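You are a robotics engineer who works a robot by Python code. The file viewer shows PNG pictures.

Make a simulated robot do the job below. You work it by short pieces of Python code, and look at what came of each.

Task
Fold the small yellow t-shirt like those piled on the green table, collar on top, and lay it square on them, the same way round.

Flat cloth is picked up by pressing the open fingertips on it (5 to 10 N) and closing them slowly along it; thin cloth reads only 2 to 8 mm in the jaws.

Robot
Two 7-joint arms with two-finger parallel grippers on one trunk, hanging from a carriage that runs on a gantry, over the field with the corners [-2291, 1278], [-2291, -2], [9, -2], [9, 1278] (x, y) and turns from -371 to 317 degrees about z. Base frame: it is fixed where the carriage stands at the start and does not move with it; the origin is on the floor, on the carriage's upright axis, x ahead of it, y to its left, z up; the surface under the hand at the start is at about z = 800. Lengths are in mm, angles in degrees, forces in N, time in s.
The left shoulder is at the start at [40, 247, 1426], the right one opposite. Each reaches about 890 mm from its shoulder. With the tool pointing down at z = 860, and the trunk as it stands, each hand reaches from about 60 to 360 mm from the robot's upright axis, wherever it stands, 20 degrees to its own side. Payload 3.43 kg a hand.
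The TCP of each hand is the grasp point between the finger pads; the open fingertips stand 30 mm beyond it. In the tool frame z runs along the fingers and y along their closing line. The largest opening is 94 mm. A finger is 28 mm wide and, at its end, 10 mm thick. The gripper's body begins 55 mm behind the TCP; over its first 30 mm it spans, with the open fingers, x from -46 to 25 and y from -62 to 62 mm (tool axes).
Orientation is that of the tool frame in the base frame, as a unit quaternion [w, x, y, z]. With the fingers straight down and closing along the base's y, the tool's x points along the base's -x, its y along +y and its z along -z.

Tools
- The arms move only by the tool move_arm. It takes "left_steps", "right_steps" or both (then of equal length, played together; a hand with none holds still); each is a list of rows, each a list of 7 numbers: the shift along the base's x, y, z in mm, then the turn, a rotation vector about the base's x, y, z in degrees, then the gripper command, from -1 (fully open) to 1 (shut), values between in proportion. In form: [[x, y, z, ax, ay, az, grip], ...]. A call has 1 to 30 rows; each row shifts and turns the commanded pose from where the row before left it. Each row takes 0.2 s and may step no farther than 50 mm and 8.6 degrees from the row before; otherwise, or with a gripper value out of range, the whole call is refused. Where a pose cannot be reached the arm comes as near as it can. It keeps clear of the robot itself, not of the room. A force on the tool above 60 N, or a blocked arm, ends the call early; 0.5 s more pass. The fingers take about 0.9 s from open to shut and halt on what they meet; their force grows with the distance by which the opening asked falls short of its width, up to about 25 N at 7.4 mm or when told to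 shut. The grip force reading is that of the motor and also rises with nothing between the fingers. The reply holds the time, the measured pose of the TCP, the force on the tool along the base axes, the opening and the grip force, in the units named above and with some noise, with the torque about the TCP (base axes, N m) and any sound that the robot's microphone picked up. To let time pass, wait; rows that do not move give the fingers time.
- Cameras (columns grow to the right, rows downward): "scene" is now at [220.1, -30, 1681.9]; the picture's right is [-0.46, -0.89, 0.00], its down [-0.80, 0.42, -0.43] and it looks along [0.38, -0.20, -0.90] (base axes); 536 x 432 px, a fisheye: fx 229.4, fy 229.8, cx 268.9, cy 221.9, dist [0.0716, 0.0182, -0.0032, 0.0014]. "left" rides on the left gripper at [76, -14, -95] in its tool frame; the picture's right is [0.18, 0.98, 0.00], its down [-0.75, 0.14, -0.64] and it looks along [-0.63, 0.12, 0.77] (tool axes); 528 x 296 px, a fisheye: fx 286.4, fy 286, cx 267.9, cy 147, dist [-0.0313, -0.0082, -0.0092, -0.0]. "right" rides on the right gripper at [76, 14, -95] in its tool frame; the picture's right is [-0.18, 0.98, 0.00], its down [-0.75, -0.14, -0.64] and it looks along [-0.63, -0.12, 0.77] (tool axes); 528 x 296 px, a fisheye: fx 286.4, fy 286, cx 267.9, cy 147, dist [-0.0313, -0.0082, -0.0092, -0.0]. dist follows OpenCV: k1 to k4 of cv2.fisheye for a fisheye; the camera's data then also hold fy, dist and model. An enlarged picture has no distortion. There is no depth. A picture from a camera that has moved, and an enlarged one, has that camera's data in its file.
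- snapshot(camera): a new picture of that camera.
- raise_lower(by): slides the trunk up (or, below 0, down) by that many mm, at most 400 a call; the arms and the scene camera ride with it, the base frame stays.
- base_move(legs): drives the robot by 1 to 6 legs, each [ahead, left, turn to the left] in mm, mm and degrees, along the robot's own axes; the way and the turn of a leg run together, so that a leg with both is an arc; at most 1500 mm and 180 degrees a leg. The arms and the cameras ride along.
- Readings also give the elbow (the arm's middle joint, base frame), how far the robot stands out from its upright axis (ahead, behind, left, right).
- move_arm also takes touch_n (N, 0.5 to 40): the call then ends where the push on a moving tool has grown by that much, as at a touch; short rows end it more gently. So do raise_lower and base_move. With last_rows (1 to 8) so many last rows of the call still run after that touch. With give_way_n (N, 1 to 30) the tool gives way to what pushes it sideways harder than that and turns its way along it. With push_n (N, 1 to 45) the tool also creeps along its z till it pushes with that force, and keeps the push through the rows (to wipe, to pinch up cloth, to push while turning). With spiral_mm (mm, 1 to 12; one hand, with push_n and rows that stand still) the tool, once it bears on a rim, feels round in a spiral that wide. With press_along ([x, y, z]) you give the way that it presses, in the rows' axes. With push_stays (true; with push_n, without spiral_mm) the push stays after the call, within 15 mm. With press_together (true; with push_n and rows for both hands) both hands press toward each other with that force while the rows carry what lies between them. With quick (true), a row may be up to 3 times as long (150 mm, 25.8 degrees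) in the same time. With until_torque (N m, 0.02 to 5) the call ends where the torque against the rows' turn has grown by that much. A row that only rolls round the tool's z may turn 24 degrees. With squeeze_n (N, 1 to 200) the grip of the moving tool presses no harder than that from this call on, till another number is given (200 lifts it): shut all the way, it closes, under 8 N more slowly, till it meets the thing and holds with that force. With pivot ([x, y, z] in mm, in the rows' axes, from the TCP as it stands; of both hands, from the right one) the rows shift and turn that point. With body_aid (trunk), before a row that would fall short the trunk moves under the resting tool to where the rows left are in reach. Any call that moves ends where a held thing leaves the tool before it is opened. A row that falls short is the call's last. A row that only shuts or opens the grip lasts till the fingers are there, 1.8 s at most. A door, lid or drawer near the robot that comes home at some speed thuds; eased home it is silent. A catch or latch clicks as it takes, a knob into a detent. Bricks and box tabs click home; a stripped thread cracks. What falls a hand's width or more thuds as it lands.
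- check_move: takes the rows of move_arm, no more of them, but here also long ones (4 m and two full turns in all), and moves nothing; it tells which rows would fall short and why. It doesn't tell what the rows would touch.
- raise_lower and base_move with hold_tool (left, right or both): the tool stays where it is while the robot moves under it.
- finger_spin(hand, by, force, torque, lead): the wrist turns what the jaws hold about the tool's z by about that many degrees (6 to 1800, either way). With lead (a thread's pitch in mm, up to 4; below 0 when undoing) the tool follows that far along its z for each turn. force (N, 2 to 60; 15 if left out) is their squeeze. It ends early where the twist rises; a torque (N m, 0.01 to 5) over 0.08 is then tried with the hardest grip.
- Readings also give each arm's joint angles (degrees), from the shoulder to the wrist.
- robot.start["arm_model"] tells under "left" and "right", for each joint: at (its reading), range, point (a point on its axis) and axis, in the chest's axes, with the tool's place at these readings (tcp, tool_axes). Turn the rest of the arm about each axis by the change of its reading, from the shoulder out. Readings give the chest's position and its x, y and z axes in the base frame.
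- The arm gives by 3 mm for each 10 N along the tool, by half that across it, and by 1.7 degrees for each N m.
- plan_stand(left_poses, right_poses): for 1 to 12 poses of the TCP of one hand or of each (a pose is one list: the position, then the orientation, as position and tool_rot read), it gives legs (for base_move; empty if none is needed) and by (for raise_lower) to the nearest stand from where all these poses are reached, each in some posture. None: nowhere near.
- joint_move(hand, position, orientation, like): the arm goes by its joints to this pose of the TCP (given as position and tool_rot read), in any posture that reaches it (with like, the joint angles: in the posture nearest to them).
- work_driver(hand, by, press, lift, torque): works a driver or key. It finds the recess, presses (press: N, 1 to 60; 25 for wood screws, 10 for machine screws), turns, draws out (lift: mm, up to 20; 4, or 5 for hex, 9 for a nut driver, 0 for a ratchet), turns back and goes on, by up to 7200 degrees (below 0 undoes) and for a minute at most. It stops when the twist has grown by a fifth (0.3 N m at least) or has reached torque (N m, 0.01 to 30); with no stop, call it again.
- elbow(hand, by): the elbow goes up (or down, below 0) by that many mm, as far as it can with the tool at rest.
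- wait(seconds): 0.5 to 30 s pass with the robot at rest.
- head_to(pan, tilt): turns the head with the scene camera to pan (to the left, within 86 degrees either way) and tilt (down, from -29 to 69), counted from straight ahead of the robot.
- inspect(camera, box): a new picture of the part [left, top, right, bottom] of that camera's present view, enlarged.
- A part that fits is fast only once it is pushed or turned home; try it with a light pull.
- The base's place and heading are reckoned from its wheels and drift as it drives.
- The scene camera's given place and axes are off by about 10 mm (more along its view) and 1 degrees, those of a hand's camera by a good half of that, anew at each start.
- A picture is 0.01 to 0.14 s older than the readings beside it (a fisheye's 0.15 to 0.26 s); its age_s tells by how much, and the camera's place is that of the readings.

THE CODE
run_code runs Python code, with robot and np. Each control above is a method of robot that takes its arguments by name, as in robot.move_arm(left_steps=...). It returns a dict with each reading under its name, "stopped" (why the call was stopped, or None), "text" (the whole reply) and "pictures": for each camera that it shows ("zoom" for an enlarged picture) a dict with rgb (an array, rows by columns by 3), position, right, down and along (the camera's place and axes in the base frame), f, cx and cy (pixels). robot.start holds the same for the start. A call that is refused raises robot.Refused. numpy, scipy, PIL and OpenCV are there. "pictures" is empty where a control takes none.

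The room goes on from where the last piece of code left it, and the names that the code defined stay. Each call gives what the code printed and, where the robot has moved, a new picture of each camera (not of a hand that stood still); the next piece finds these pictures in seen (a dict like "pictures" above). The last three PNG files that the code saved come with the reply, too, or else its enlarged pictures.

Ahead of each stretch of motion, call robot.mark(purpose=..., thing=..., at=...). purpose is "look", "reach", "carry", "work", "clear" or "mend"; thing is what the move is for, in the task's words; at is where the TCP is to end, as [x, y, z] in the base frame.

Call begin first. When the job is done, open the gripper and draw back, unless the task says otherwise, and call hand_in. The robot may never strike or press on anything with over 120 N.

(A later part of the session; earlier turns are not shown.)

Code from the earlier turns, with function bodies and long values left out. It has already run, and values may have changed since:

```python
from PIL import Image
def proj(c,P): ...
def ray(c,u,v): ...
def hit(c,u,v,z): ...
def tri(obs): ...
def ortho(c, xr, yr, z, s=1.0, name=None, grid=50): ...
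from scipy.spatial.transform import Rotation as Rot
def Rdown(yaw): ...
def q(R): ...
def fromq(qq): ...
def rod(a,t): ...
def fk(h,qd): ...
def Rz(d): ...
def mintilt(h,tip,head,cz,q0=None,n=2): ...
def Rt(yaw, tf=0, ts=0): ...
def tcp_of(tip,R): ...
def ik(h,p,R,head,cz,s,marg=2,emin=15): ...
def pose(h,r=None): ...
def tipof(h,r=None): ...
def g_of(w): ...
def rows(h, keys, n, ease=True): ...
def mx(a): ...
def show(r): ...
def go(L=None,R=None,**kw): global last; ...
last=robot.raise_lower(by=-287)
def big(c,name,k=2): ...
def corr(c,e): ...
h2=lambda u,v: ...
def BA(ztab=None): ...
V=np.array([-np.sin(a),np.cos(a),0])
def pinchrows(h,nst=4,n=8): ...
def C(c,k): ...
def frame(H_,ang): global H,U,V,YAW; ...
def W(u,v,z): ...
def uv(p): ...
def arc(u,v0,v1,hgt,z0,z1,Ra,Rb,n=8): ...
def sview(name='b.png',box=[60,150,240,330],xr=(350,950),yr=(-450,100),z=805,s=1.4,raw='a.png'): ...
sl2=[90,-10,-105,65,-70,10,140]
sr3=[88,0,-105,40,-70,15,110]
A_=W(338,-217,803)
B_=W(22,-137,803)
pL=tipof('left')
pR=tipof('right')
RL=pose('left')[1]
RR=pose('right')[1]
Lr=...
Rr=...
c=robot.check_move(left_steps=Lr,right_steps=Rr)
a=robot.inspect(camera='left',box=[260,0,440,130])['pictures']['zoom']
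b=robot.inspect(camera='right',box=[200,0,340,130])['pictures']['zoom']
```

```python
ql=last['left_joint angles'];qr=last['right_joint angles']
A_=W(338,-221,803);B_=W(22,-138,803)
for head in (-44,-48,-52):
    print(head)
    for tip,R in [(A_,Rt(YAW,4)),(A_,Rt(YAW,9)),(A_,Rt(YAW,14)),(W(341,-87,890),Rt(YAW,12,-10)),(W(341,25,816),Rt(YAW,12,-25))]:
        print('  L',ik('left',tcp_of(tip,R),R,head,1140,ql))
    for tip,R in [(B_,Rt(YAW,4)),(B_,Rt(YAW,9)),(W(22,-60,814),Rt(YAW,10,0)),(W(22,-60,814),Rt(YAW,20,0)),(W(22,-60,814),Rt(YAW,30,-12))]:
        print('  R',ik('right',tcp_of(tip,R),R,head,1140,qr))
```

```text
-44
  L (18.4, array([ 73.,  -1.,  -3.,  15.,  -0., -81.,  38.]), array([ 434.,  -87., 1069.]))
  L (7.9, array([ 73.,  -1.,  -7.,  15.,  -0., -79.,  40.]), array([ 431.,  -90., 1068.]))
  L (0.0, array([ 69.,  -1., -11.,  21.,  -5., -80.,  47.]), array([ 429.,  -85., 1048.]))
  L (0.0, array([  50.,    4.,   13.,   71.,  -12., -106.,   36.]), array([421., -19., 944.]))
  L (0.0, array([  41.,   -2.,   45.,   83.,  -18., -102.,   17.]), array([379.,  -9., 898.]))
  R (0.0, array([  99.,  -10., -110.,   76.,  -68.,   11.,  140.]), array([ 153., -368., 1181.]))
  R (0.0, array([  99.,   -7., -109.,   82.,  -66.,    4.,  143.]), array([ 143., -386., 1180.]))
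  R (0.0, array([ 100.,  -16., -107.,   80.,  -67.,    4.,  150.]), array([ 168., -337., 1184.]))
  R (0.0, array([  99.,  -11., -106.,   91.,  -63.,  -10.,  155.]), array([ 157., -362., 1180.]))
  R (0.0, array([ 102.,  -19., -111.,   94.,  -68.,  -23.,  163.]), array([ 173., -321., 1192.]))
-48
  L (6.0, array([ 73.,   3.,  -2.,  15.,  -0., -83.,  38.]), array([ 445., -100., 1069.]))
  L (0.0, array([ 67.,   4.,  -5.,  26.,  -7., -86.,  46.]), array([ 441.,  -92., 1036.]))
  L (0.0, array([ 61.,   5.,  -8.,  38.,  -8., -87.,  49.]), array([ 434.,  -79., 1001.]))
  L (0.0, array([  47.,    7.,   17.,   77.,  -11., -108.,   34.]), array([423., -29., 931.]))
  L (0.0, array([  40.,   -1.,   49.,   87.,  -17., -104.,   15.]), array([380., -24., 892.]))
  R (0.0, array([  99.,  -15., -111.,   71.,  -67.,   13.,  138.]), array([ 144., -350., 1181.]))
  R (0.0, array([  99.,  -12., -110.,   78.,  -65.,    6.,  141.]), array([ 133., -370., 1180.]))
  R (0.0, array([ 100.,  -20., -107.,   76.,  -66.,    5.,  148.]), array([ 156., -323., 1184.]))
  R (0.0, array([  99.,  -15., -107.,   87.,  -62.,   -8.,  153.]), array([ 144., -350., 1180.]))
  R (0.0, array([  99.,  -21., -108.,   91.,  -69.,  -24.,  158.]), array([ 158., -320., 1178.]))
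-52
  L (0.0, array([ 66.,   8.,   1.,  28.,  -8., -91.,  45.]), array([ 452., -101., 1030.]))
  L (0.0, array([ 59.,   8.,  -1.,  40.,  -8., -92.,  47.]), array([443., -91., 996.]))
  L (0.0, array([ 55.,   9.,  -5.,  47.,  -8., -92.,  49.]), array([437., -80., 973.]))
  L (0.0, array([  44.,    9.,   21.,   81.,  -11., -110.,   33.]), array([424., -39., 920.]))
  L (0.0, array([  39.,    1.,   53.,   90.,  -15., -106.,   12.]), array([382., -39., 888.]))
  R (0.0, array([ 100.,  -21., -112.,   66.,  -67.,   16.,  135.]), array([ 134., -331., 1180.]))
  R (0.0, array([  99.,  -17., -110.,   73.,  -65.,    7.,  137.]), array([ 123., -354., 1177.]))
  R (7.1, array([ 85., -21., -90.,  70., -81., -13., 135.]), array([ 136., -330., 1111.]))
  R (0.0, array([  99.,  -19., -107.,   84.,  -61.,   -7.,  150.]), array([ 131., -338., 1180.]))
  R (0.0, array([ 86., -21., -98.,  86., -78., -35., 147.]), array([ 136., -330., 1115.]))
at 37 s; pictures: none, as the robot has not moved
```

```python
robot.mark(purpose='reach',thing='yellow t-shirt: right sleeve and hem corner',at=[716,-362,880])
last=robot.base_move(legs=[[0,0,-15.7]]);show(last)
Lr=rows('left',[(1,A_+[-6,0,55],Rt(YAW,8),g_of(38))],6);Rr=rows('right',[(1,B_+[-4,0,55],Rt(YAW,5),g_of(38))],6)
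c=robot.check_move(left_steps=Lr,right_steps=Rr);print(c['text'],mx(Lr),mx(Rr))
if 'short' not in c['text']:
    go(Lr,Rr)
    ortho(C(last['pictures']['left'],'l'),(620,850),(-450,-100),802,2,'a.png')
    ortho(C(last['pictures']['right'],'r'),(370,600),(-350,0),802,2,'b.png')
```

```text
left tip [ 635.8 -403.6  890.2] F [0.6, 1.1, -0.5] w 38.5 gf 0.1 q [62.9, 0.4, -20.0, 48.5, -13.2, -105.4, 45.9] elb [412.0, -110.0, 1012.0]
right tip [ 393.7 -212.9  894.6] F [-0.6, 2.5, -1.0] w 38.0 gf 0.1 q [96.1, 5.5, -93.4, 90.8, -62.1, 13.7, 155.0] elb [62.0, -447.0, 1174.0]
stopped None base [-0.2, 3.7, -49.1] chest [-0.2, 0.9, 1139.9]
every row is in reach (np.float64(20.9), np.float64(5.0)) (np.float64(9.2), np.float64(6.2))
left tip [ 713.3 -362.4  858.4] F [1.3, 0.2, -0.5] w 38.5 gf 0.0 q [65.9, 4.6, -2.4, 36.3, -6.6, -96.4, 45.2] elb [442.0, -93.0, 1031.0]
right tip [ 412.8 -239.5  858.1] F [0.8, 0.1, -1.7] w 38.0 gf 0.0 q [104.4, -13.9, -106.1, 74.6, -71.2, 14.8, 138.4] elb [130.0, -355.0, 1212.0]
stopped None base [-0.2, 3.7, -49.1] chest [0.2, 0.9, 1139.9]
["left joints allow a turn about the tool's z of: [250.0, -170.0]", "right joints allow a turn about the tool's z of: [40.0, -160.0]"]
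Traceback (most recent call last):
  File "code27", line 8, in <module>
    ortho(C(last['pictures']['left'],'l'),(620,850),(-450,-100),802,2,'a.png')
            ~~~~~~~~~~~~~~~~^^^^^^^^
KeyError: 'left'
at 40 s; pictures: scene, right, left
```

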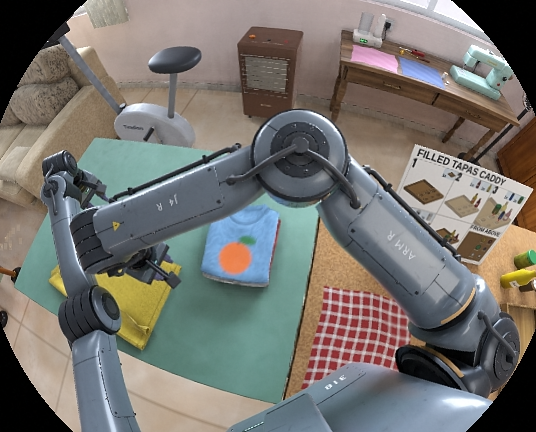

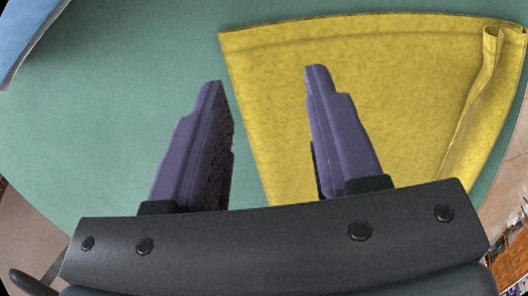

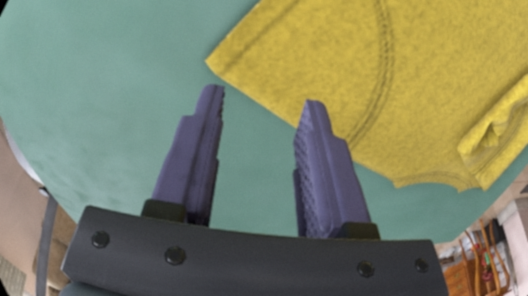

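```python
cl=C(seen['left'],'l');cr=C(seen['right'],'r')
for n,c,u,v in [('sleeve tip',cl,205,61),('collarR',cl,396,188),('collarL',cl,460,191),('foldtop',cl,486,190),('hemR',cr,218,32),('foldhem',cr,526,25)]:
    p=hit(c,u,v,803 if 'fold' not in n else 807);print(n,p.round(1),uv(p))
ortho(cl,(620,880),(-450,-30),803,2,'a.png');ortho(cr,(370,600),(-350,20),803,2,'b.png')
```

```text
sleeve tip [ 717. -402.  803.] (np.float64(340.8), np.float64(-260.8))
collarR [ 855.3 -211.4  803. ] (np.float64(453.4), np.float64(-54.0))
collarL [ 864.1 -106.3  803. ] (np.float64(448.7), np.float64(51.4))
foldtop [858.9 -58.  807. ] (np.float64(437.2), np.float64(98.6))
hemR [ 392.2 -264.7  803. ] (np.float64(1.1), np.float64(-166.4))
foldhem [426.1 -12.3 807. ] (np.float64(2.2), np.float64(88.2))
at 40 s; pictures: a.png, b.png
```

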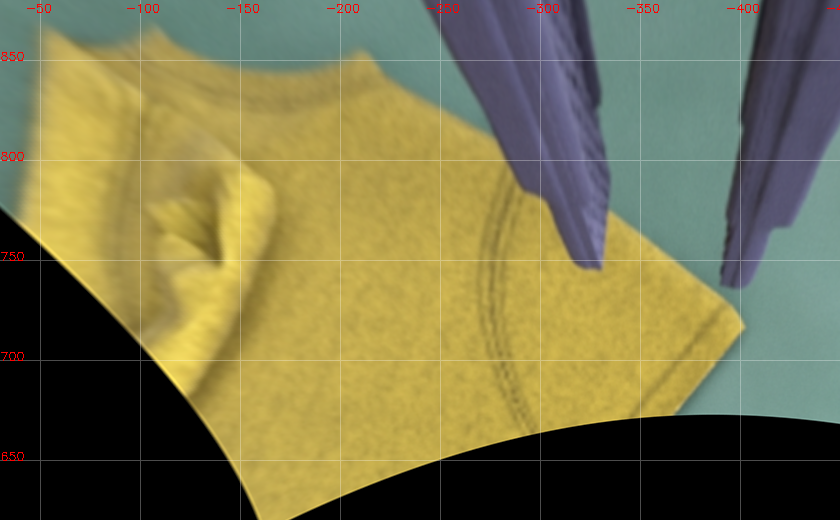

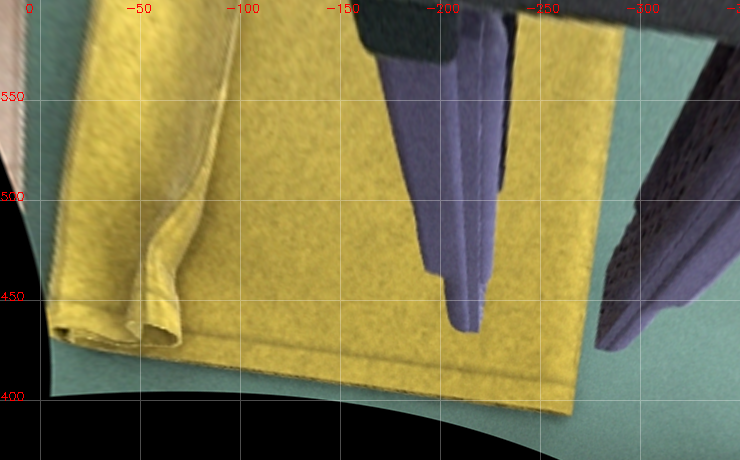

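```python
Lr=rows('left',[(1,W(336,-223,807),Rt(YAW,7),g_of(38))],4);Rr=rows('right',[(1,W(20,-140,806),Rt(YAW,4),g_of(38))],4)
c=robot.check_move(left_steps=Lr,right_steps=Rr);print(c['text'],mx(Lr),mx(Rr))
if 'short' not in c['text']:
    robot.mark(purpose='reach',thing='yellow t-shirt: pinch right sleeve and hem corner',at=[float(v) for v in W(333,-223,833)])
    go(Lr,Rr)
    go(pinchrows('left',6,7),pinchrows('right',6,7),push_n=8)
    a=robot.inspect(camera='left',box=[190,0,350,150]);b=robot.inspect(camera='right',box=[200,20,330,130])
```

```text
every row is in reach (np.float64(15.5), np.float64(0.2)) (np.float64(15.7), np.float64(0.3))
left tip [ 716.7 -363.5  806.6] F [0.4, 0.4, -1.3] w 38.5 gf 0.1 q [67.2, 4.5, -3.2, 25.9, -5.4, -87.5, 44.4] elb [443.0, -95.0, 1037.0]
right tip [ 413.6 -240.8  805.6] F [-1.4, 0.7, 1.0] w 38.0 gf 0.2 q [100.0, -16.0, -111.3, 71.1, -67.2, 14.0, 137.5] elb [139.0, -348.1, 1183.0]
stopped None base [-0.2, 3.8, -49.1] chest [-0.2, 1.2, 1139.2]
["left joints allow a turn about the tool's z of: [230.0, -150.0]", "right joints allow a turn about the tool's z of: [40.0, -330.0]"]
left tip [ 720.4 -365.9  804. ] F [-1.6, 0.3, 8.0] w 3.3 gf 24.6 q [68.9, 4.4, -3.5, 22.1, -4.9, -85.4, 43.9] elb [444.0, -98.0, 1047.0]
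right tip [ 417.5 -240.8  803.1] F [0.8, 1.1, 8.2] w 6.9 gf 7.2 q [99.5, -16.3, -111.4, 70.4, -67.0, 13.6, 137.4] elb [140.0, -347.0, 1180.0]
stopped None base [-0.2, 3.8, -49.1] chest [1.1, 0.5, 1139.3]
["left joints allow a turn about the tool's z of: [230.0, -150.0]", "right joints allow a turn about the tool's z of: [40.0, -320.0]"]
at 51 s; pictures: scene, right, left, 061_zoom.png, 062_zoom.png
```

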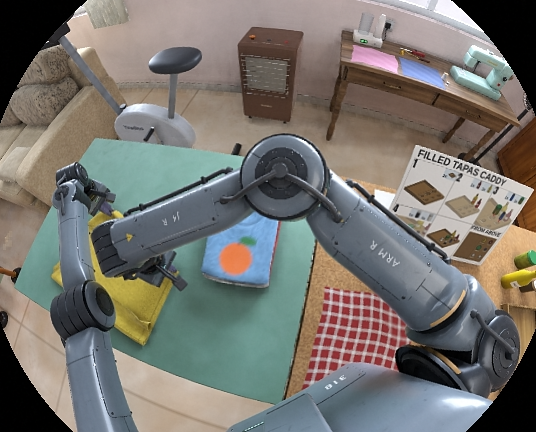

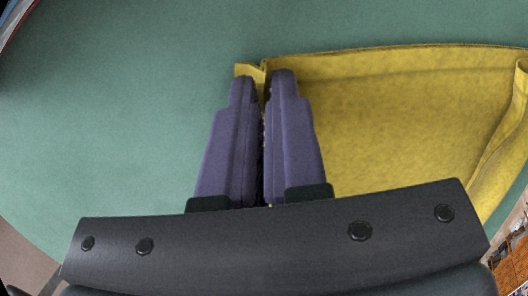

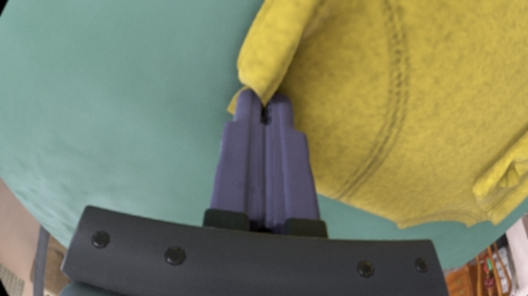

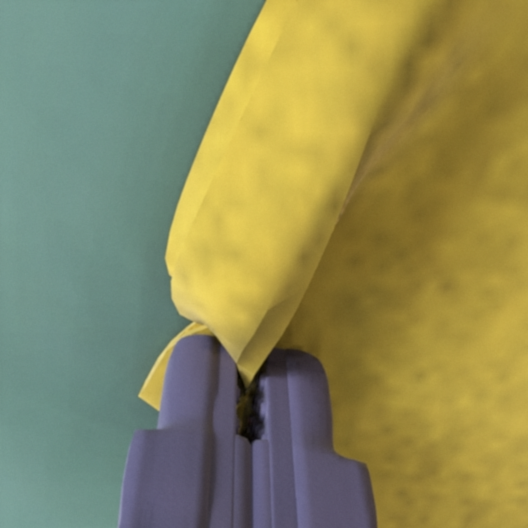

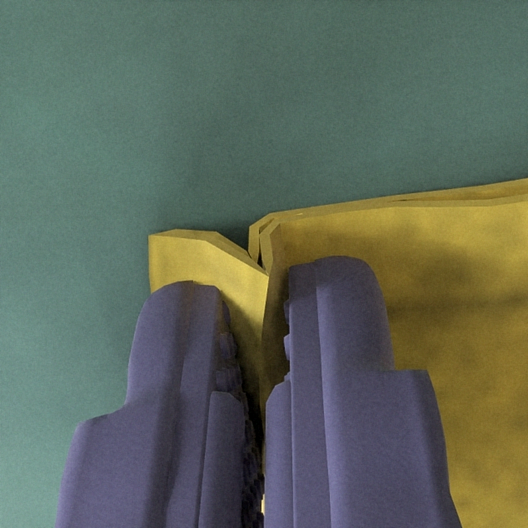

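```python
cl=C(seen['left'],'l');cr=C(seen['right'],'r')
for n,c,u,v in [('collarR',cl,400,228),('collarL',cl,470,226),('foldtop',cl,497,224)]:
    p=hit(c,u,v,803 if 'fold' not in n else 807);print(n,p.round(1),uv(p))
zz=sview(box=[40,190,210,360],raw='a.png')
print(uv(tipof('left')),uv(tipof('right')))
```

```text
collarR [ 850.3 -230.4  803. ] (np.float64(450.9), np.float64(-73.5))
collarL [ 862.6 -123.4  803. ] (np.float64(449.3), np.float64(34.3))
foldtop [861.6 -71.4 807. ] (np.float64(441.6), np.float64(85.7))
(np.float64(339.6), np.float64(-224.6)) (np.float64(23.1), np.float64(-139.5))
at 51 s; pictures: a.png, b.png
```

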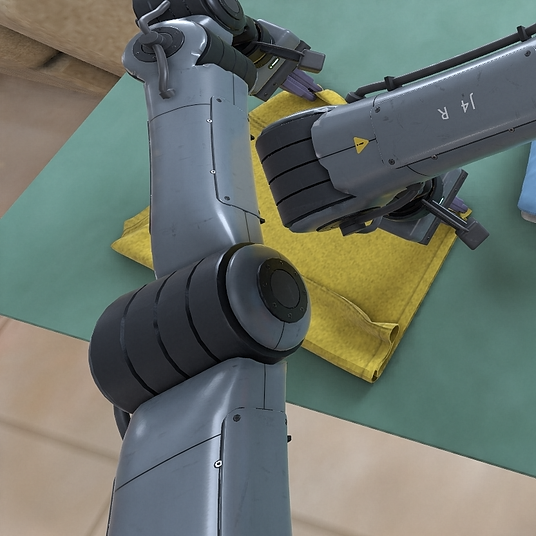

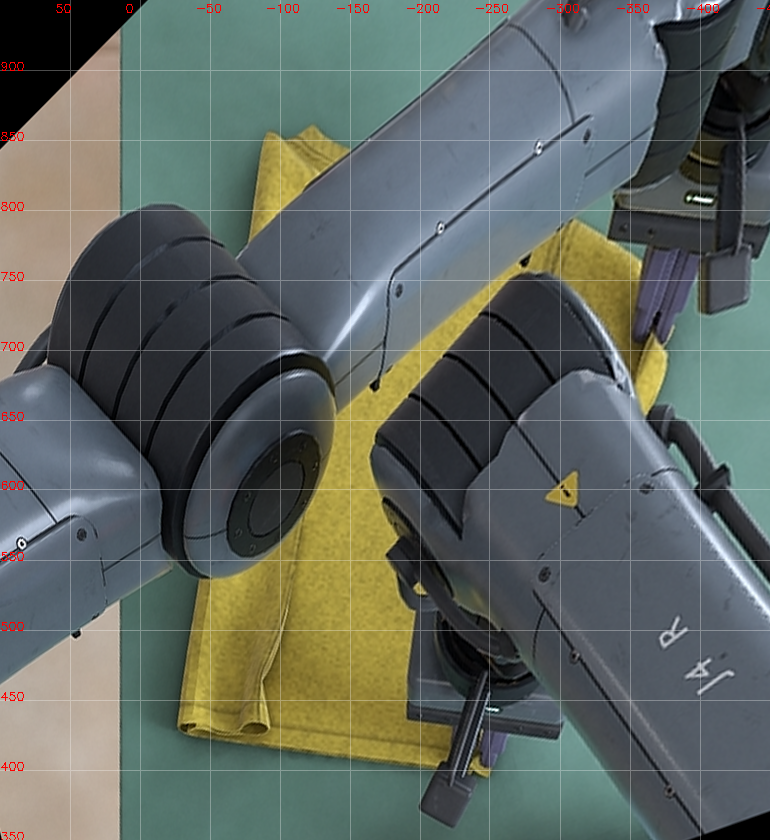

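```python
frame((411.5,-116),-7.7)
uL,vL=uv(tipof('left'));uR,vR=uv(tipof('right'));print(uL,vL,uR,vR)
kL=arc(uL,vL,33,84,812,824,pose('left')[1],Rt(YAW,0,-20))
kR=arc(uR,vR,-50,21,809,814,pose('right')[1],Rt(YAW,11,0))
kL=[(0.05,tipof('left')+[-1,1,9],pose('left')[1],1)]+kL
print([ (float(uv(k[1])[1]),float(k[1][2].round())) for k in kL]);print([ (float(uv(k[1])[1]),float(k[1][2].round())) for k in kR])
Lr=rows('left',kL,22);Rr=rows('right',kR,22);print(mx(Lr),mx(Rr))
c=robot.check_move(left_steps=Lr,right_steps=Rr);print(c['text'])
print(ik('left',tcp_of(kL[-1][1],kL[-1][2]),kL[-1][2],-49.1,1140,last['left_joint angles']))
if 'short' not in c['text']:
    robot.mark(purpose='work',thing='yellow t-shirt: fold the right side over',at=[float(v) for v in tcp_of(kL[-1][1],kL[-1][2])])
    go(Lr,Rr)
    zz=sview(box=[30,190,200,360],raw='a.png')
```

```text
339.6 -206.3 22.7 -122.9
[(-205.4, 813.0), (-189.5, 847.0), (-161.1, 876.0), (-124.5, 895.0), (-83.6, 902.0), (-43.2, 897.0), (-7.8, 881.0), (18.6, 856.0), (33.0, 824.0)]
[(-117.8, 818.0), (-109.1, 825.0), (-98.0, 830.0), (-85.5, 833.0), (-73.2, 832.0), (-62.4, 828.0), (-54.4, 822.0), (-50.0, 814.0)]
(np.float64(20.7), np.float64(1.3)) (np.float64(5.9), np.float64(0.4))
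left hand would fall short: row 14, 15, 16 (row 14: the arm would meet the robot's body; short by 18.0 mm and 1.0 degrees; another posture of the arm reaches the last pose; with body_aid the robot looks for a place from which the rows are in reach)
(0.0, array([  44.,    7.,   43.,   75.,  -12., -113.,   15.]), array([422., -18., 917.]))
at 51 s; pictures: scene
```

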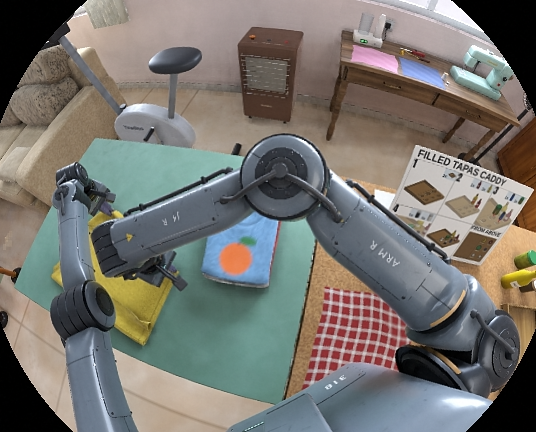

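```python
for tf,ts in [(7,0),(12,-10),(14,-20),(7,10),(0,0),(20,-10)]:
    kL=arc(uL,vL,33,84,812,824,pose('left')[1],Rt(YAW,tf,ts))
    kL=[(0.05,tipof('left')+[-1,1,9],pose('left')[1],1)]+kL
    Lr=rows('left',kL,22)
    print(tf,ts,robot.check_move(left_steps=Lr,right_steps=Rr)['text'][:150],ik('left',tcp_of(kL[-1][1],kL[-1][2]),kL[-1][2],-49.1,1140,last['left_joint angles']))
```

```text
7 0 left hand would fall short: row 14 (row 14: joint 6 at its end (1 is at the shoulder); short by 17.0 mm and 1.0 degrees; another posture of the arm re (0.0, array([  38.,   14.,   21.,   78.,  -13., -112.,   28.]), array([428.,  21., 901.]))
12 -10 every row is in reach (0.0, array([  35.,    8.,   31.,   86.,  -14., -107.,   24.]), array([400.,  11., 883.]))
14 -20 every row is in reach (0.0, array([  37.,    2.,   42.,   89.,  -14., -104.,   18.]), array([380., -15., 882.]))
7 10 left hand would fall short: row 12, 13, 14 (row 12: joint 6 at its end (1 is at the shoulder); short by 6.0 mm and 0.0 degrees; another posture of the (2.2, array([  39.,   20.,    5.,   74.,    0., -113.,   24.]), array([448.,  40., 912.]))
0 0 left hand would fall short: row 12, 13, 14, 17 (row 12: joint 6 at its end (1 is at the shoulder); short by 10.0 mm and 1.0 degrees; another posture o (8.3, array([  42.,   16.,   17.,   71.,    0., -113.,   18.]), array([445.,  19., 918.]))
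20 -10 every row is in reach (0.0, array([  30.,    8.,   28.,   92.,  -14., -100.,   27.]), array([381.,  27., 864.]))
at 51 s; pictures: scene
```

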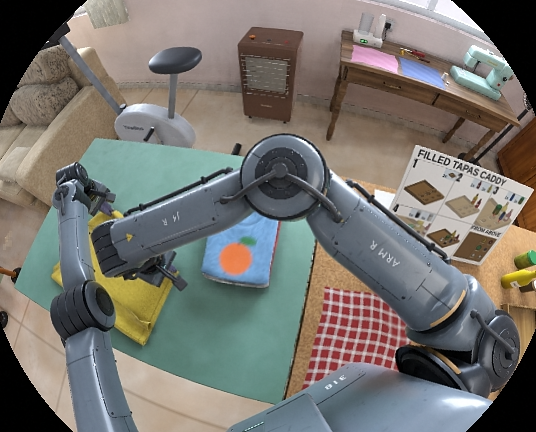

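```python
kL=arc(uL,vL,33,84,812,824,pose('left')[1],Rt(YAW,18,0))
kR=arc(uR,vR,-50,21,809,814,pose('right')[1],Rt(YAW,8,0))
k1=[(0.07,tipof('left')+[-1,1,9],pose('left')[1],1)]+[(k[0]/0.625,*k[1:]) for k in kL[:5]]
k2=[(k[0]/0.625,*k[1:]) for k in kR[:5]]
Lr=rows('left',k1,14);Rr=rows('right',k2,14);print(mx(Lr),mx(Rr))
c=robot.check_move(left_steps=Lr,right_steps=Rr);print(c['text'])
print(ik('left',tcp_of(k1[-1][1],k1[-1][2]),k1[-1][2],-30,1140,last['left_joint angles']),ik('right',tcp_of(k2[-1][1],k2[-1][2]),k2[-1][2],-30,1140,last['right_joint angles']))
if 'short' not in c['text']:
    robot.mark(purpose='work',thing='yellow t-shirt: fold the right side over',at=[float(v) for v in W(uL,41,852)])
    go(Lr,Rr)
    last=robot.base_move(legs=[[0,0,19]],hold_tool='both');show(last)
```

```text
(np.float64(21.1), np.float64(0.7)) (np.float64(5.7), np.float64(0.2))
every row is in reach
(0.0, array([ 62.,  -2.,  -6.,  49., -13., -99.,  40.]), array([ 421.,   21., 1010.])) (0.0, array([ 103.,    3., -108.,   93.,  -70.,    6.,  157.]), array([ 205., -392., 1205.]))
left tip [ 740.  -201.6  890.4] F [0.0, 0.7, -1.0] w 3.2 gf 25.5 q [44.4, 12.5, 9.8, 79.0, -11.4, -112.8, 35.8] elb [437.0, -6.0, 925.0]
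right tip [ 421.7 -191.5  827. ] F [1.5, 0.3, 0.3] w 5.5 gf 2.7 q [101.2, -19.5, -106.9, 73.0, -69.2, 10.8, 143.0] elb [148.0, -328.0, 1191.0]
stopped None base [-0.2, 3.8, -49.1] chest [0.0, 1.1, 1139.4]
["left joints allow a turn about the tool's z of: [10.0, -170.0]", "right joints allow a turn about the tool's z of: [30.0, -320.0]"]
left tip [ 739.7 -202.2  891. ] F [0.3, -0.7, -0.1] w 3.2 gf 24.7 q [60.9, -2.3, -7.3, 50.8, -9.5, -99.4, 37.9] elb [418.0, 24.0, 1002.0]
right tip [ 421.5 -190.8  827.4] F [-0.5, 2.2, 0.0] w 5.5 gf 2.5 q [101.1, 3.9, -106.7, 93.2, -70.8, 4.4, 156.9] elb [205.0, -394.0, 1197.0]
stopped None base [-0.2, -1.6, -30.3] chest [0.0, 1.4, 1139.8]
at 58 s; pictures: scene, right, left
```

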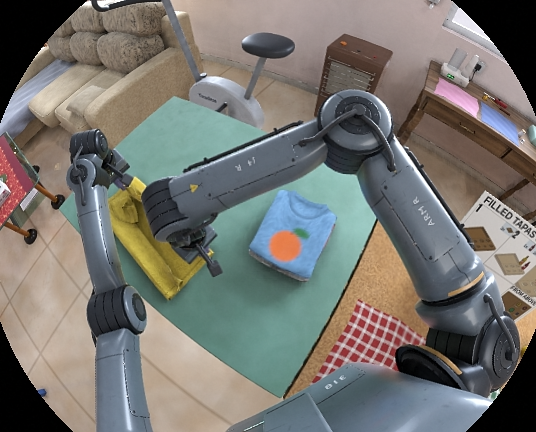

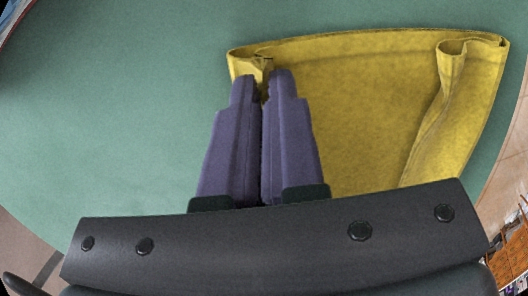

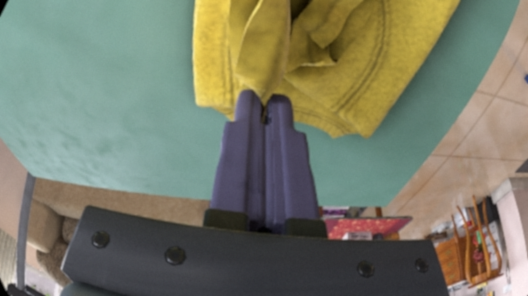

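```python
k1=[(0.33,W(uL,-7,876),Rt(YAW,14,-5),1),(0.67,W(uL,19,852),Rt(YAW,12,-10),1),(1,W(uL,33,825),Rt(YAW,11,-15),1)]
k2=[(0.33,W(uR,-63,825),Rt(YAW,8,-4),1),(0.67,W(uR,-55,820),Rt(YAW,9,-8),1),(1,W(uR,-50,814),Rt(YAW,10,-12),1)]
Lr=rows('left',k1,9);Rr=rows('right',k2,9);print(mx(Lr),mx(Rr))
c=robot.check_move(left_steps=Lr,right_steps=Rr);print(c['text'])
if 'short' not in c['text']:
    go(Lr,Rr)
    zz=sview(box=[70,160,230,320],raw='a.png')
```

```text
(np.float64(16.1), np.float64(2.3)) (np.float64(4.9), np.float64(1.7))
every row is in reach
left tip [ 751.7 -128.9  824.3] F [0.0, 0.3, 0.4] w 3.1 gf 24.7 q [48.5, -2.5, 16.1, 63.0, -13.9, -96.2, 26.6] elb [392.0, 53.0, 938.0]
right tip [ 427.1 -169.   814.3] F [-0.8, 0.0, -0.8] w 5.5 gf 2.6 q [104.7, -10.1, -113.4, 88.7, -73.7, 2.5, 164.4] elb [233.0, -316.0, 1211.0]
stopped None base [-0.2, -1.6, -30.3] chest [-0.1, 1.3, 1139.8]
["left joints allow a turn about the tool's z of: [280.0, -240.0]", "right joints allow a turn about the tool's z of: [10.0, -170.0]"]
at 60 s; pictures: scene, right, left, a.png, b.png
```

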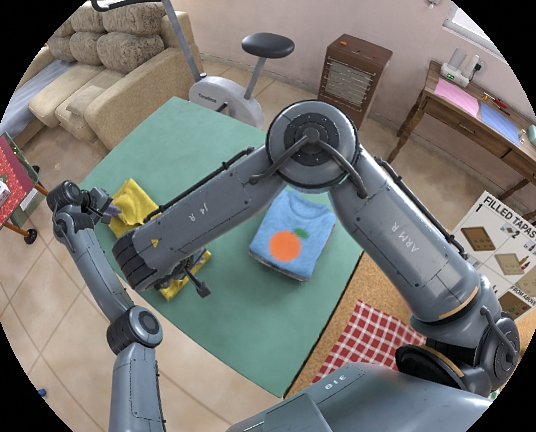

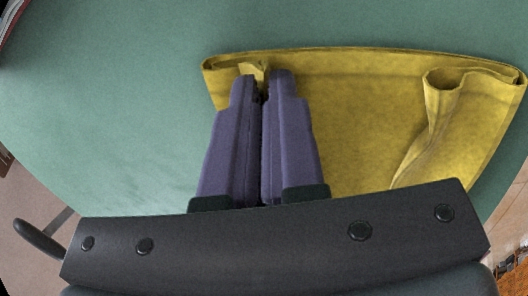

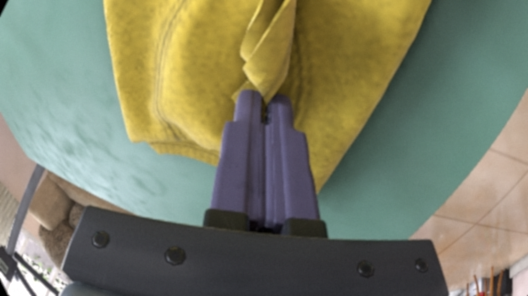

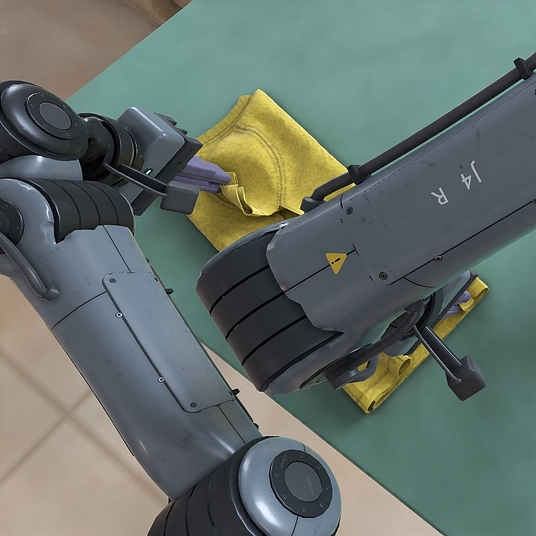

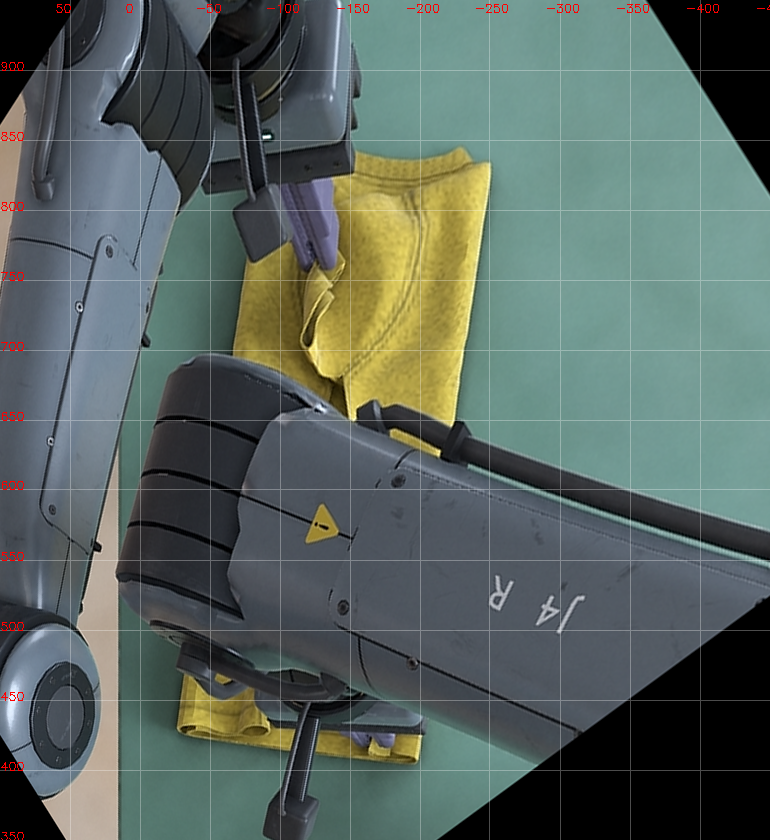

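```python
pL=tipof('left');pR=tipof('right');RL=pose('left')[1];RR=pose('right')[1]
Lr=rows('left',[(0.3,pL+[0,0,-2]-3*V,RL,g_of(20)),(0.45,pL+[0,0,-2],RL,g_of(24)),(0.8,pL+50*V+[0,0,2],Rt(YAW,10,-12),g_of(24)),(1,pL+62*V+[-10,0,45],Rt(YAW,12,-5),g_of(38))],14,ease=False)
Rr=rows('right',[(0.3,pR+[0,0,1],RR,g_of(20)),(0.45,pR+[0,0,1]+3*V,RR,g_of(24)),(0.75,pR+36*V+[0,0,6],Rt(YAW,9,-3),g_of(24)),(1,W(45,3,858),Rt(YAW,6,0),g_of(94))],14,ease=False)
for a in (Lr,Rr):
    for i in range(7): a[i][6]=g_of(24)
c=robot.check_move(left_steps=Lr,right_steps=Rr);print(c['text'])
if 'short' not in c['text']:
    robot.mark(purpose='clear',thing='yellow t-shirt: let go of the right flap',at=[float(v) for v in W(42,3,888)])
    go(Lr,Rr)
    zz=sview(box=[70,160,230,320],raw='a.png')
```

```text
every row is in reach
left tip [751.  -67.3 869.6] F [-0.1, 1.3, -1.2] w 38.1 gf 0.0 q [47.5, 2.4, 11.1, 72.1, -15.1, -106.8, 26.8] elb [402.0, 77.0, 934.0]
right tip [ 456.1 -119.   858.2] F [-1.7, 1.9, -2.5] w 93.7 gf 0.0 q [104.7, -9.1, -105.7, 81.1, -71.8, 11.5, 159.1] elb [231.1, -321.0, 1215.0]
stopped None base [-0.2, -1.6, -30.3] chest [0.0, 1.3, 1139.7]
["left joints allow a turn about the tool's z of: [10.0, -220.0]", "right joints allow a turn about the tool's z of: [10.0, -190.0]"]
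at 63 s; pictures: scene, right, left, a.png, b.png
```

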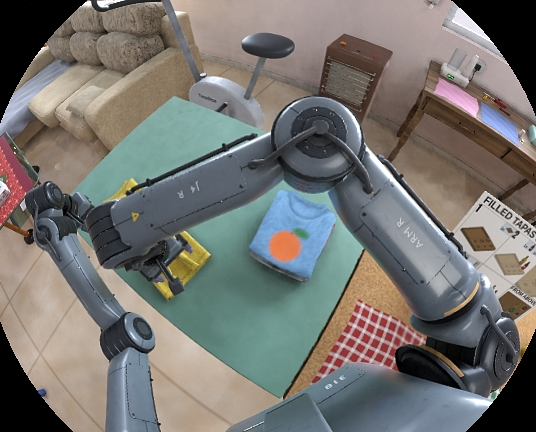

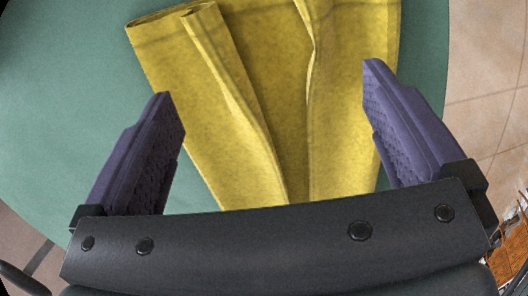

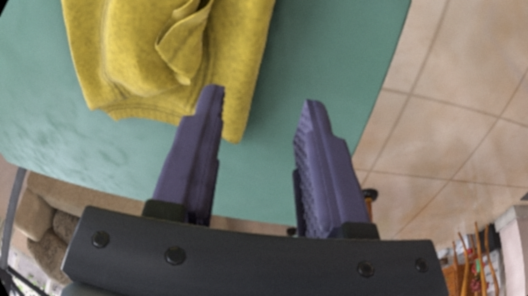

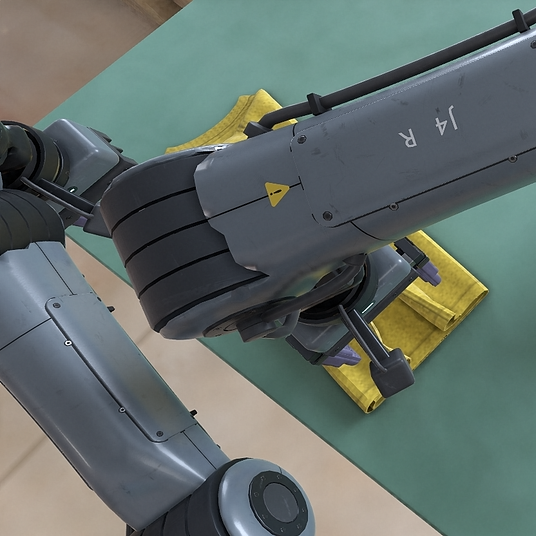

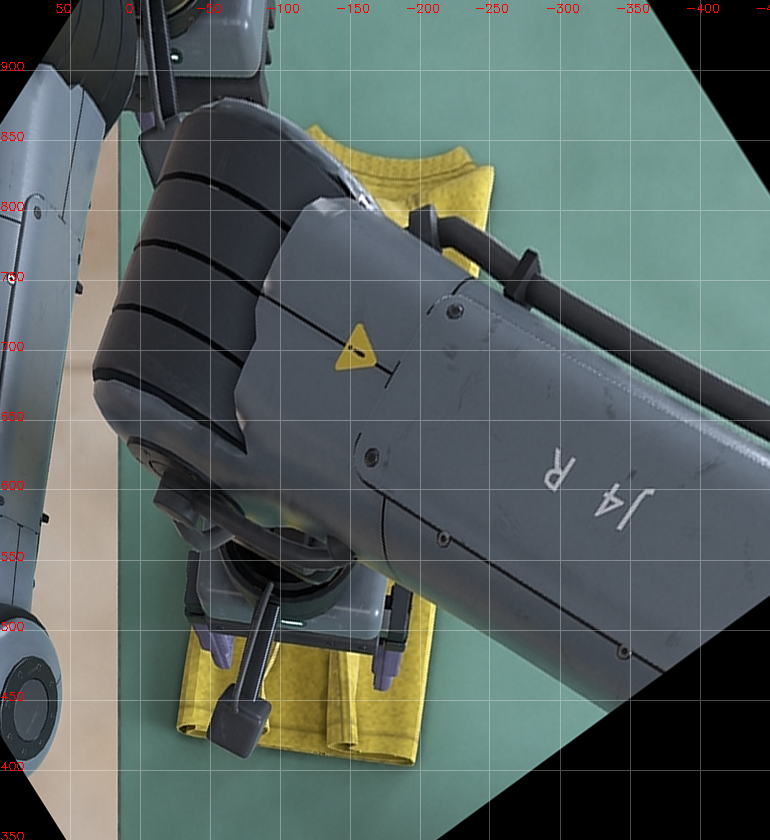

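```python
a=robot.inspect(camera='left',box=[50,0,290,170])['pictures']['zoom'];Image.fromarray(a['rgb']).save('a.png')
ortho(C(seen['left'],'l'),(650,900),(-300,0),806,2,'b.png')
ortho(C(seen['right'],'r'),(380,680),(-280,20),806,2,'c.png')
for cz in (1140,1250,1300):
  for tip in [(455,-120,806),(280,-110,806),(240,-105,806)]:
    R=Rt(YAW,0);print(cz,tip,ik('right',tcp_of(tip,R),R,-30.3,cz,last['right_joint angles']))
```

```text
1140 (455, -120, 806) (0.0, array([  99.,  -14., -111.,   71.,  -71.,   16.,  154.]), array([ 241., -299., 1182.]))
1140 (280, -110, 806) (23.1, array([ 89.,   4., -96., 111., -82.,  -1., 170.]), array([ 207., -398., 1129.]))
1140 (240, -105, 806) (39.7, array([ 86.,   8., -95., 118., -82.,  -2., 170.]), array([ 196., -416., 1113.]))
1250 (455, -120, 806) (0.0, array([  88.,  -18., -120.,   62.,  -63.,   11.,  150.]), array([ 246., -279., 1222.]))
1250 (280, -110, 806) (0.0, array([  76.,    1., -104.,  104.,  -80.,  -17.,  170.]), array([ 204., -379., 1158.]))
1250 (240, -105, 806) (12.9, array([  71.,    5., -101.,  110.,  -82.,  -21.,  170.]), array([ 185., -395., 1132.]))
1300 (455, -120, 806) (0.0, array([  76.,  -18., -112.,   51.,  -68.,    0.,  139.]), array([ 237., -269., 1211.]))
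1300 (280, -110, 806) (0.0, array([  81.,   -4., -119.,  100.,  -63.,  -13.,  170.]), array([ 220., -357., 1233.]))
1300 (240, -105, 806) (0.0, array([  69.,    3., -108.,  105.,  -77.,  -26.,  170.]), array([ 187., -379., 1167.]))
at 63 s; pictures: a.png, b.png, c.png
```

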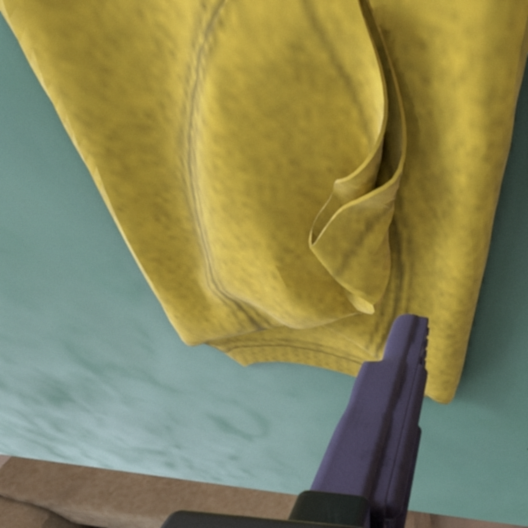

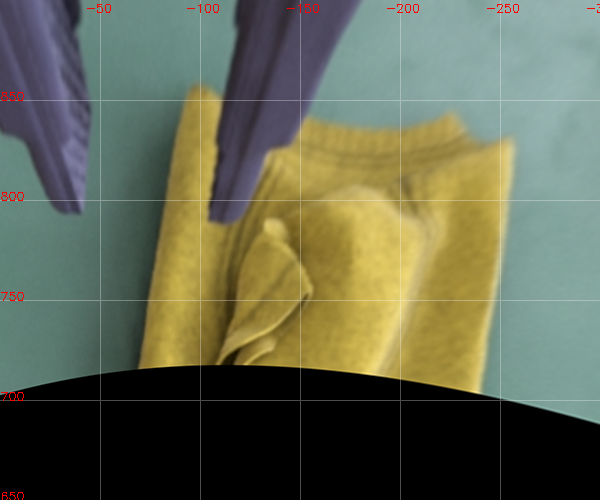

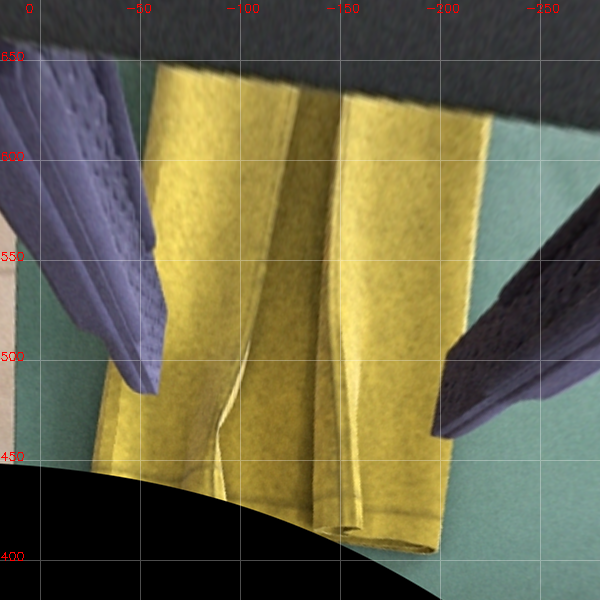

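```python
H0=np.array([411.5,-116,0]);a0=-7.7;a1=95.7;H1=np.array([470,-507,0.])
def uvec(a): a=np.radians(a);return np.array([np.cos(a),np.sin(a),0]),np.array([-np.sin(a),np.cos(a),0])
c0=H0+225*uvec(a0)[0];c1=H1+225*uvec(a1)[0]
def sw(t,u,v,z):
    a=a0+(a1-a0)*t;U_,V_=uvec(a)
    c=np.array([c0[0]+(c1[0]-c0[0])*t**2.0,c0[1]+(c1[1]-c0[1])*t,0])
    return c+(u-225)*U_+v*V_+[0,0,z],a
for t in np.linspace(0,1,11): print(round(t,1),'hem+v',sw(t,0,90,0)[0][:2].round(),'top+v',sw(t,440,86,0)[0][:2].round(),'L',sw(t,385,73,0)[0][:2].round(),'R',sw(t,30,-70,0)[0][:2].round())
def Rw(yaw,tilt,dirn):
    # fingers lean by tilt toward base direction dirn
    d=np.radians(dirn);return Rot.from_rotvec(np.radians(tilt)*np.array([np.sin(d),-np.cos(d),0]))*Rdown(yaw)
print(Rw(0,20,0).as_matrix()[:,2],Rw(0,20,90).as_matrix()[:,2])
for head,cz,T in ((-30.3,1140,(0,.25,.5,.6)),(-30.3,1260,(.5,.6,.75,1)),(-40,1260,(.5,.6,.75,1))):
    ql=last['left_joint angles'];qr=last['right_joint angles'];print(head,cz)
    for t in T:
        p,a=sw(t,385,73,815);R=Rw(a,10,-10);o=ik('left',tcp_of(p,R),R,head,cz,ql);ql=o[1]
        p,a=sw(t,30,-70,815);R=Rw(a,6+16*t,-10);o2=ik('right',tcp_of(p,R),R,head,cz,qr);qr=o2[1]
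        print(t,o,o2)
```

```text
0.0 hem+v [424. -27.] top+v [859. -90.] L [803. -95.] R [ 432. -189.]
0.1 hem+v [404. -80.] top+v [843. -64.] L [789. -80.] R [ 441. -239.]
0.2 hem+v [ 388. -136.] top+v [817. -41.] L [767. -66.] R [ 453. -286.]
0.3 hem+v [ 375. -194.] top+v [781. -23.] L [736. -57.] R [ 466. -329.]
0.4 hem+v [ 367. -251.] top+v [736. -10.] L [697. -51.] R [ 481. -367.]
0.5 hem+v [ 363. -306.] top+v [683.  -3.] L [652. -51.] R [ 496. -400.]
0.6 hem+v [ 363. -359.] top+v [623.  -4.] L [601. -56.] R [ 510. -428.]
0.7 hem+v [ 365. -407.] top+v [557. -11.] L [545. -66.] R [ 523. -448.]
0.8 hem+v [ 370. -450.] top+v [487. -26.] L [486. -82.] R [ 532. -462.]
0.9 hem+v [ 375. -486.] top+v [415. -48.] L [ 423. -104.] R [ 537. -469.]
1.0 hem+v [ 380. -516.] top+v [341. -78.] L [ 359. -131.] R [ 537. -470.]
[ 0.34202014  0.         -0.93969262] [ 2.09426937e-17  3.42020143e-01 -9.39692621e-01]
-30.3 1140
0 (0.0, array([ 60.,   6.,   1.,  40., -10., -91.,  27.]), array([443.,  71., 998.])) (0.0, array([ 102.,    1., -110.,   89.,  -68.,    6.,  156.]), array([ 211., -381., 1198.]))
0.25 (0.0, array([  45.,    6.,    2.,   67.,    2., -103.,   42.]), array([402.,  92., 924.])) (0.0, array([ 106.,   11., -120.,   87.,  -58.,    8.,  119.]), array([ 177., -429., 1218.]))
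0.5 (2.0, array([  29.,    4.,    0.,   94.,    0., -113.,   72.]), array([336., 115., 860.])) (0.0, array([ 108.,   12., -131.,   78.,  -47.,   14.,   85.]), array([ 167., -439., 1225.]))
0.6 (14.7, array([  22.,    3.,   -3.,  104.,   -0., -113.,   86.]), array([299., 129., 837.])) (0.0, array([ 108.,   12., -135.,   74.,  -43.,   17.,   74.]), array([ 169., -437., 1224.]))
-30.3 1260
0.5 (0.0, array([ 23.,   4.,  -3.,  84.,  11., -97.,  65.]), array([308., 132., 960.])) (0.0, array([  89.,   12., -123.,   66.,  -48.,    4.,   75.]), array([ 179., -441., 1239.]))
0.6 (0.0, array([  16.,    5.,   -9.,   93.,   17., -100.,   76.]), array([280., 153., 944.])) (0.0, array([  90.,   11., -127.,   61.,  -44.,    8.,   63.]), array([ 182., -437., 1241.]))
0.75 (0.0, array([   9.,   10.,  -22.,  105.,   25., -104.,   98.]), array([253., 191., 933.])) (0.0, array([  90.,    9., -133.,   56.,  -37.,   12.,   49.]), array([ 186., -431., 1240.]))
1 (0.0, array([  12.,   16.,  -53.,  115.,   31., -109.,  149.]), array([268., 211., 938.])) (0.0, array([  93.,    9., -142.,   58.,  -27.,   12.,   29.]), array([ 187., -431., 1251.]))
-40 1260
0.5 (0.0, array([  15.,    8.,    8.,   93.,   10., -100.,   65.]), array([309., 126., 944.])) (0.0, array([  85.,   -4., -120.,   48.,  -51.,    9.,   66.]), array([ 160., -390., 1215.]))
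0.6 (0.0, array([   8.,    8.,    2.,  102.,   16., -102.,   77.]), array([281., 150., 933.])) (0.0, array([  85.,   -6., -126.,   41.,  -46.,   15.,   55.]), array([ 166., -380., 1211.]))
0.75 (0.0, array([   0.,   12.,  -11.,  113.,   23., -105.,  100.]), array([257., 193., 928.])) (0.0, array([  84.,   -9., -135.,   32.,  -39.,   23.,   43.]), array([ 172., -365., 1202.]))
1 (0.0, array([   3.,   21.,  -43.,  122.,   25., -108.,  157.]), array([285., 217., 938.])) (0.0, array([  86.,   -8., -143.,   37.,  -28.,   23.,   25.]), array([ 168., -376., 1210.]))
at 63 s; pictures: none, as the robot has not moved
```

```python
def emu(seq):
    # seq: (head, cz, tipL, RL, tipR, RR); mapped into the present stance
    h0=last['robot x, y, heading'][2];z0=last['chest position'][2];out={}
    for j,h in enumerate(('left','right')):
        p,R=pose(h);rs=[]
        for s in seq:
            Rm=Rot.from_euler('z',h0-s[0],degrees=True);R2=Rm*s[3+2*j]
            p2=Rm.apply(tcp_of(s[2+2*j],s[3+2*j]))+[0,0,z0-s[1]]
            rs.append([float(v) for v in (*(p2-p),*np.degrees((R2*R.inv()).as_rotvec()),g_of(38))]);p,R=p2,R2
        out[h+'_steps']=rs
    return robot.check_move(**out)['text']
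U1,V1=uvec(a1)
def W1(u,v,z): return H1+u*U1+v*V1+[0,0,z]
def swk(t,z=815):
    pl,a=sw(t,360,73,z);pr,_=sw(t,30,-70,z)
    return (-30.3,1250,pl,Rw(a,11,-10),pr,Rw(a,6+12*t,-10))
seq=[swk(t) for t in (0,.25,.5,.75,1)]
print('swing',emu(seq))
yw=a1-90
for head in (-35,-45,-52):
  for tl in (4,8):
    RLf=Rw(yw,tl,yw+180);RRf=Rw(yw,tl,yw)
    s2=seq+[(-30.3,1250,W1(413,-64,860),RLf,W1(150,60,900),RRf),(head,1250,W1(413,-64,860),RLf,W1(413,66,860),RRf),(head,1250,W1(413,-64,805),RLf,W1(413,66,805),RRf),(head,1250,W1(330,-64,900),RLf,W1(330,66,900),RRf),(head,1250,W1(220,-64,930),RLf,W1(220,66,930),RRf),(head,1250,W1(120,-64,890),RLf,W1(120,66,890),RRf),(head,1250,W1(40,-64,825),RLf,W1(40,66,825),RRf)]
    try: print(head,tl,emu(s2))
    except Exception as e: print(head,tl,e)
```

```text
swing every row is in reach
-35 4 left hand would fall short: row 6, 7, 8, 9, 10, 11, 12 (row 6: joint 6 at its end (1 is at the shoulder); short by 55.0 mm and 32.0 degrees; no clear posture reaches the last pose from here; with body_aid the robot looks for a place from which the rows are in reach)
right hand would fall short: row 7, 8 (row 7: the arm would meet the other arm; short by 64.0 mm and 1.0 degrees; another posture of the arm reaches the last pose; with body_aid the robot looks for a place from which the rows are in reach)
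-35 8 left hand would fall short: row 6, 7, 8, 9, 10, 11, 12 (row 6: joint 6 at its end (1 is at the shoulder); short by 63.0 mm and 35.0 degrees; no clear posture reaches the last pose from here; with body_aid the robot looks for a place from which the rows are in reach)
right hand would fall short: row 7, 8 (row 7: the arm would meet the other arm; short by 60.0 mm and 1.0 degrees; another posture of the arm reaches the last pose; with body_aid the robot looks for a place from which the rows are in reach)
-45 4 left hand would fall short: row 6, 7, 8, 9, 10, 11, 12 (row 6: joint 6 at its end (1 is at the shoulder); short by 55.0 mm and 32.0 degrees; no clear posture reaches the last pose from here; it does with the tool turned by [-28.0, -10.0, 2.0] degrees about the base axes; with body_aid the robot looks for a place from which the rows are in reach)
right hand would fall short: row 7, 8, 9 (row 7: the arm would meet the other arm; short by 128.0 mm and 6.0 degrees; another posture of the arm reaches the last pose; with body_aid the robot looks for a place from which the rows are in reach)
-45 8 left hand would fall short: row 6, 7, 8, 9, 10, 11, 12 (row 6: joint 6 at its end (1 is at the shoulder); short by 63.0 mm and 35.0 degrees; no clear posture reaches the last pose from here; with body_aid the robot looks for a place from which the rows are in reach)
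right hand would fall short: row 7, 8, 9 (row 7: the arm would meet the other arm; short by 127.0 mm and 6.0 degrees; another posture of the arm reaches the last pose; with body_aid the robot looks for a place from which the rows are in reach)
-52 4 left hand would fall short: row 6, 7, 8, 9, 10, 11 (row 6: joint 6 at its end (1 is at the shoulder); short by 55.0 mm and 32.0 degrees; the last pose is in reach with the trunk moved by -50.0 mm; with body_aid the robot looks for a place from which the rows are in reach)
right hand would fall short: row 7, 8, 9, 10, 11 (row 7: the arm would meet the other arm; short by 176.0 mm and 9.0 degrees; another posture of the arm reaches the last pose; with body_aid the robot looks for a place from which the rows are in reach)
-52 8 left hand would fall short: row 6, 7, 8, 9, 10, 11 (row 6: joint 6 at its end (1 is at the shoulder); short by 63.0 mm and 35.0 degrees; the last pose is in reach with the trunk moved by -50.0 mm; with body_aid the robot looks for a place from which the rows are in reach)
right hand would fall short: row 7, 8, 9, 10, 11 (row 7: the arm would meet the other arm; short by 172.0 mm and 9.0 degrees; another posture of the arm reaches the last pose; with body_aid the robot looks for a place from which the rows are in reach)
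at 63 s; pictures: scene
```

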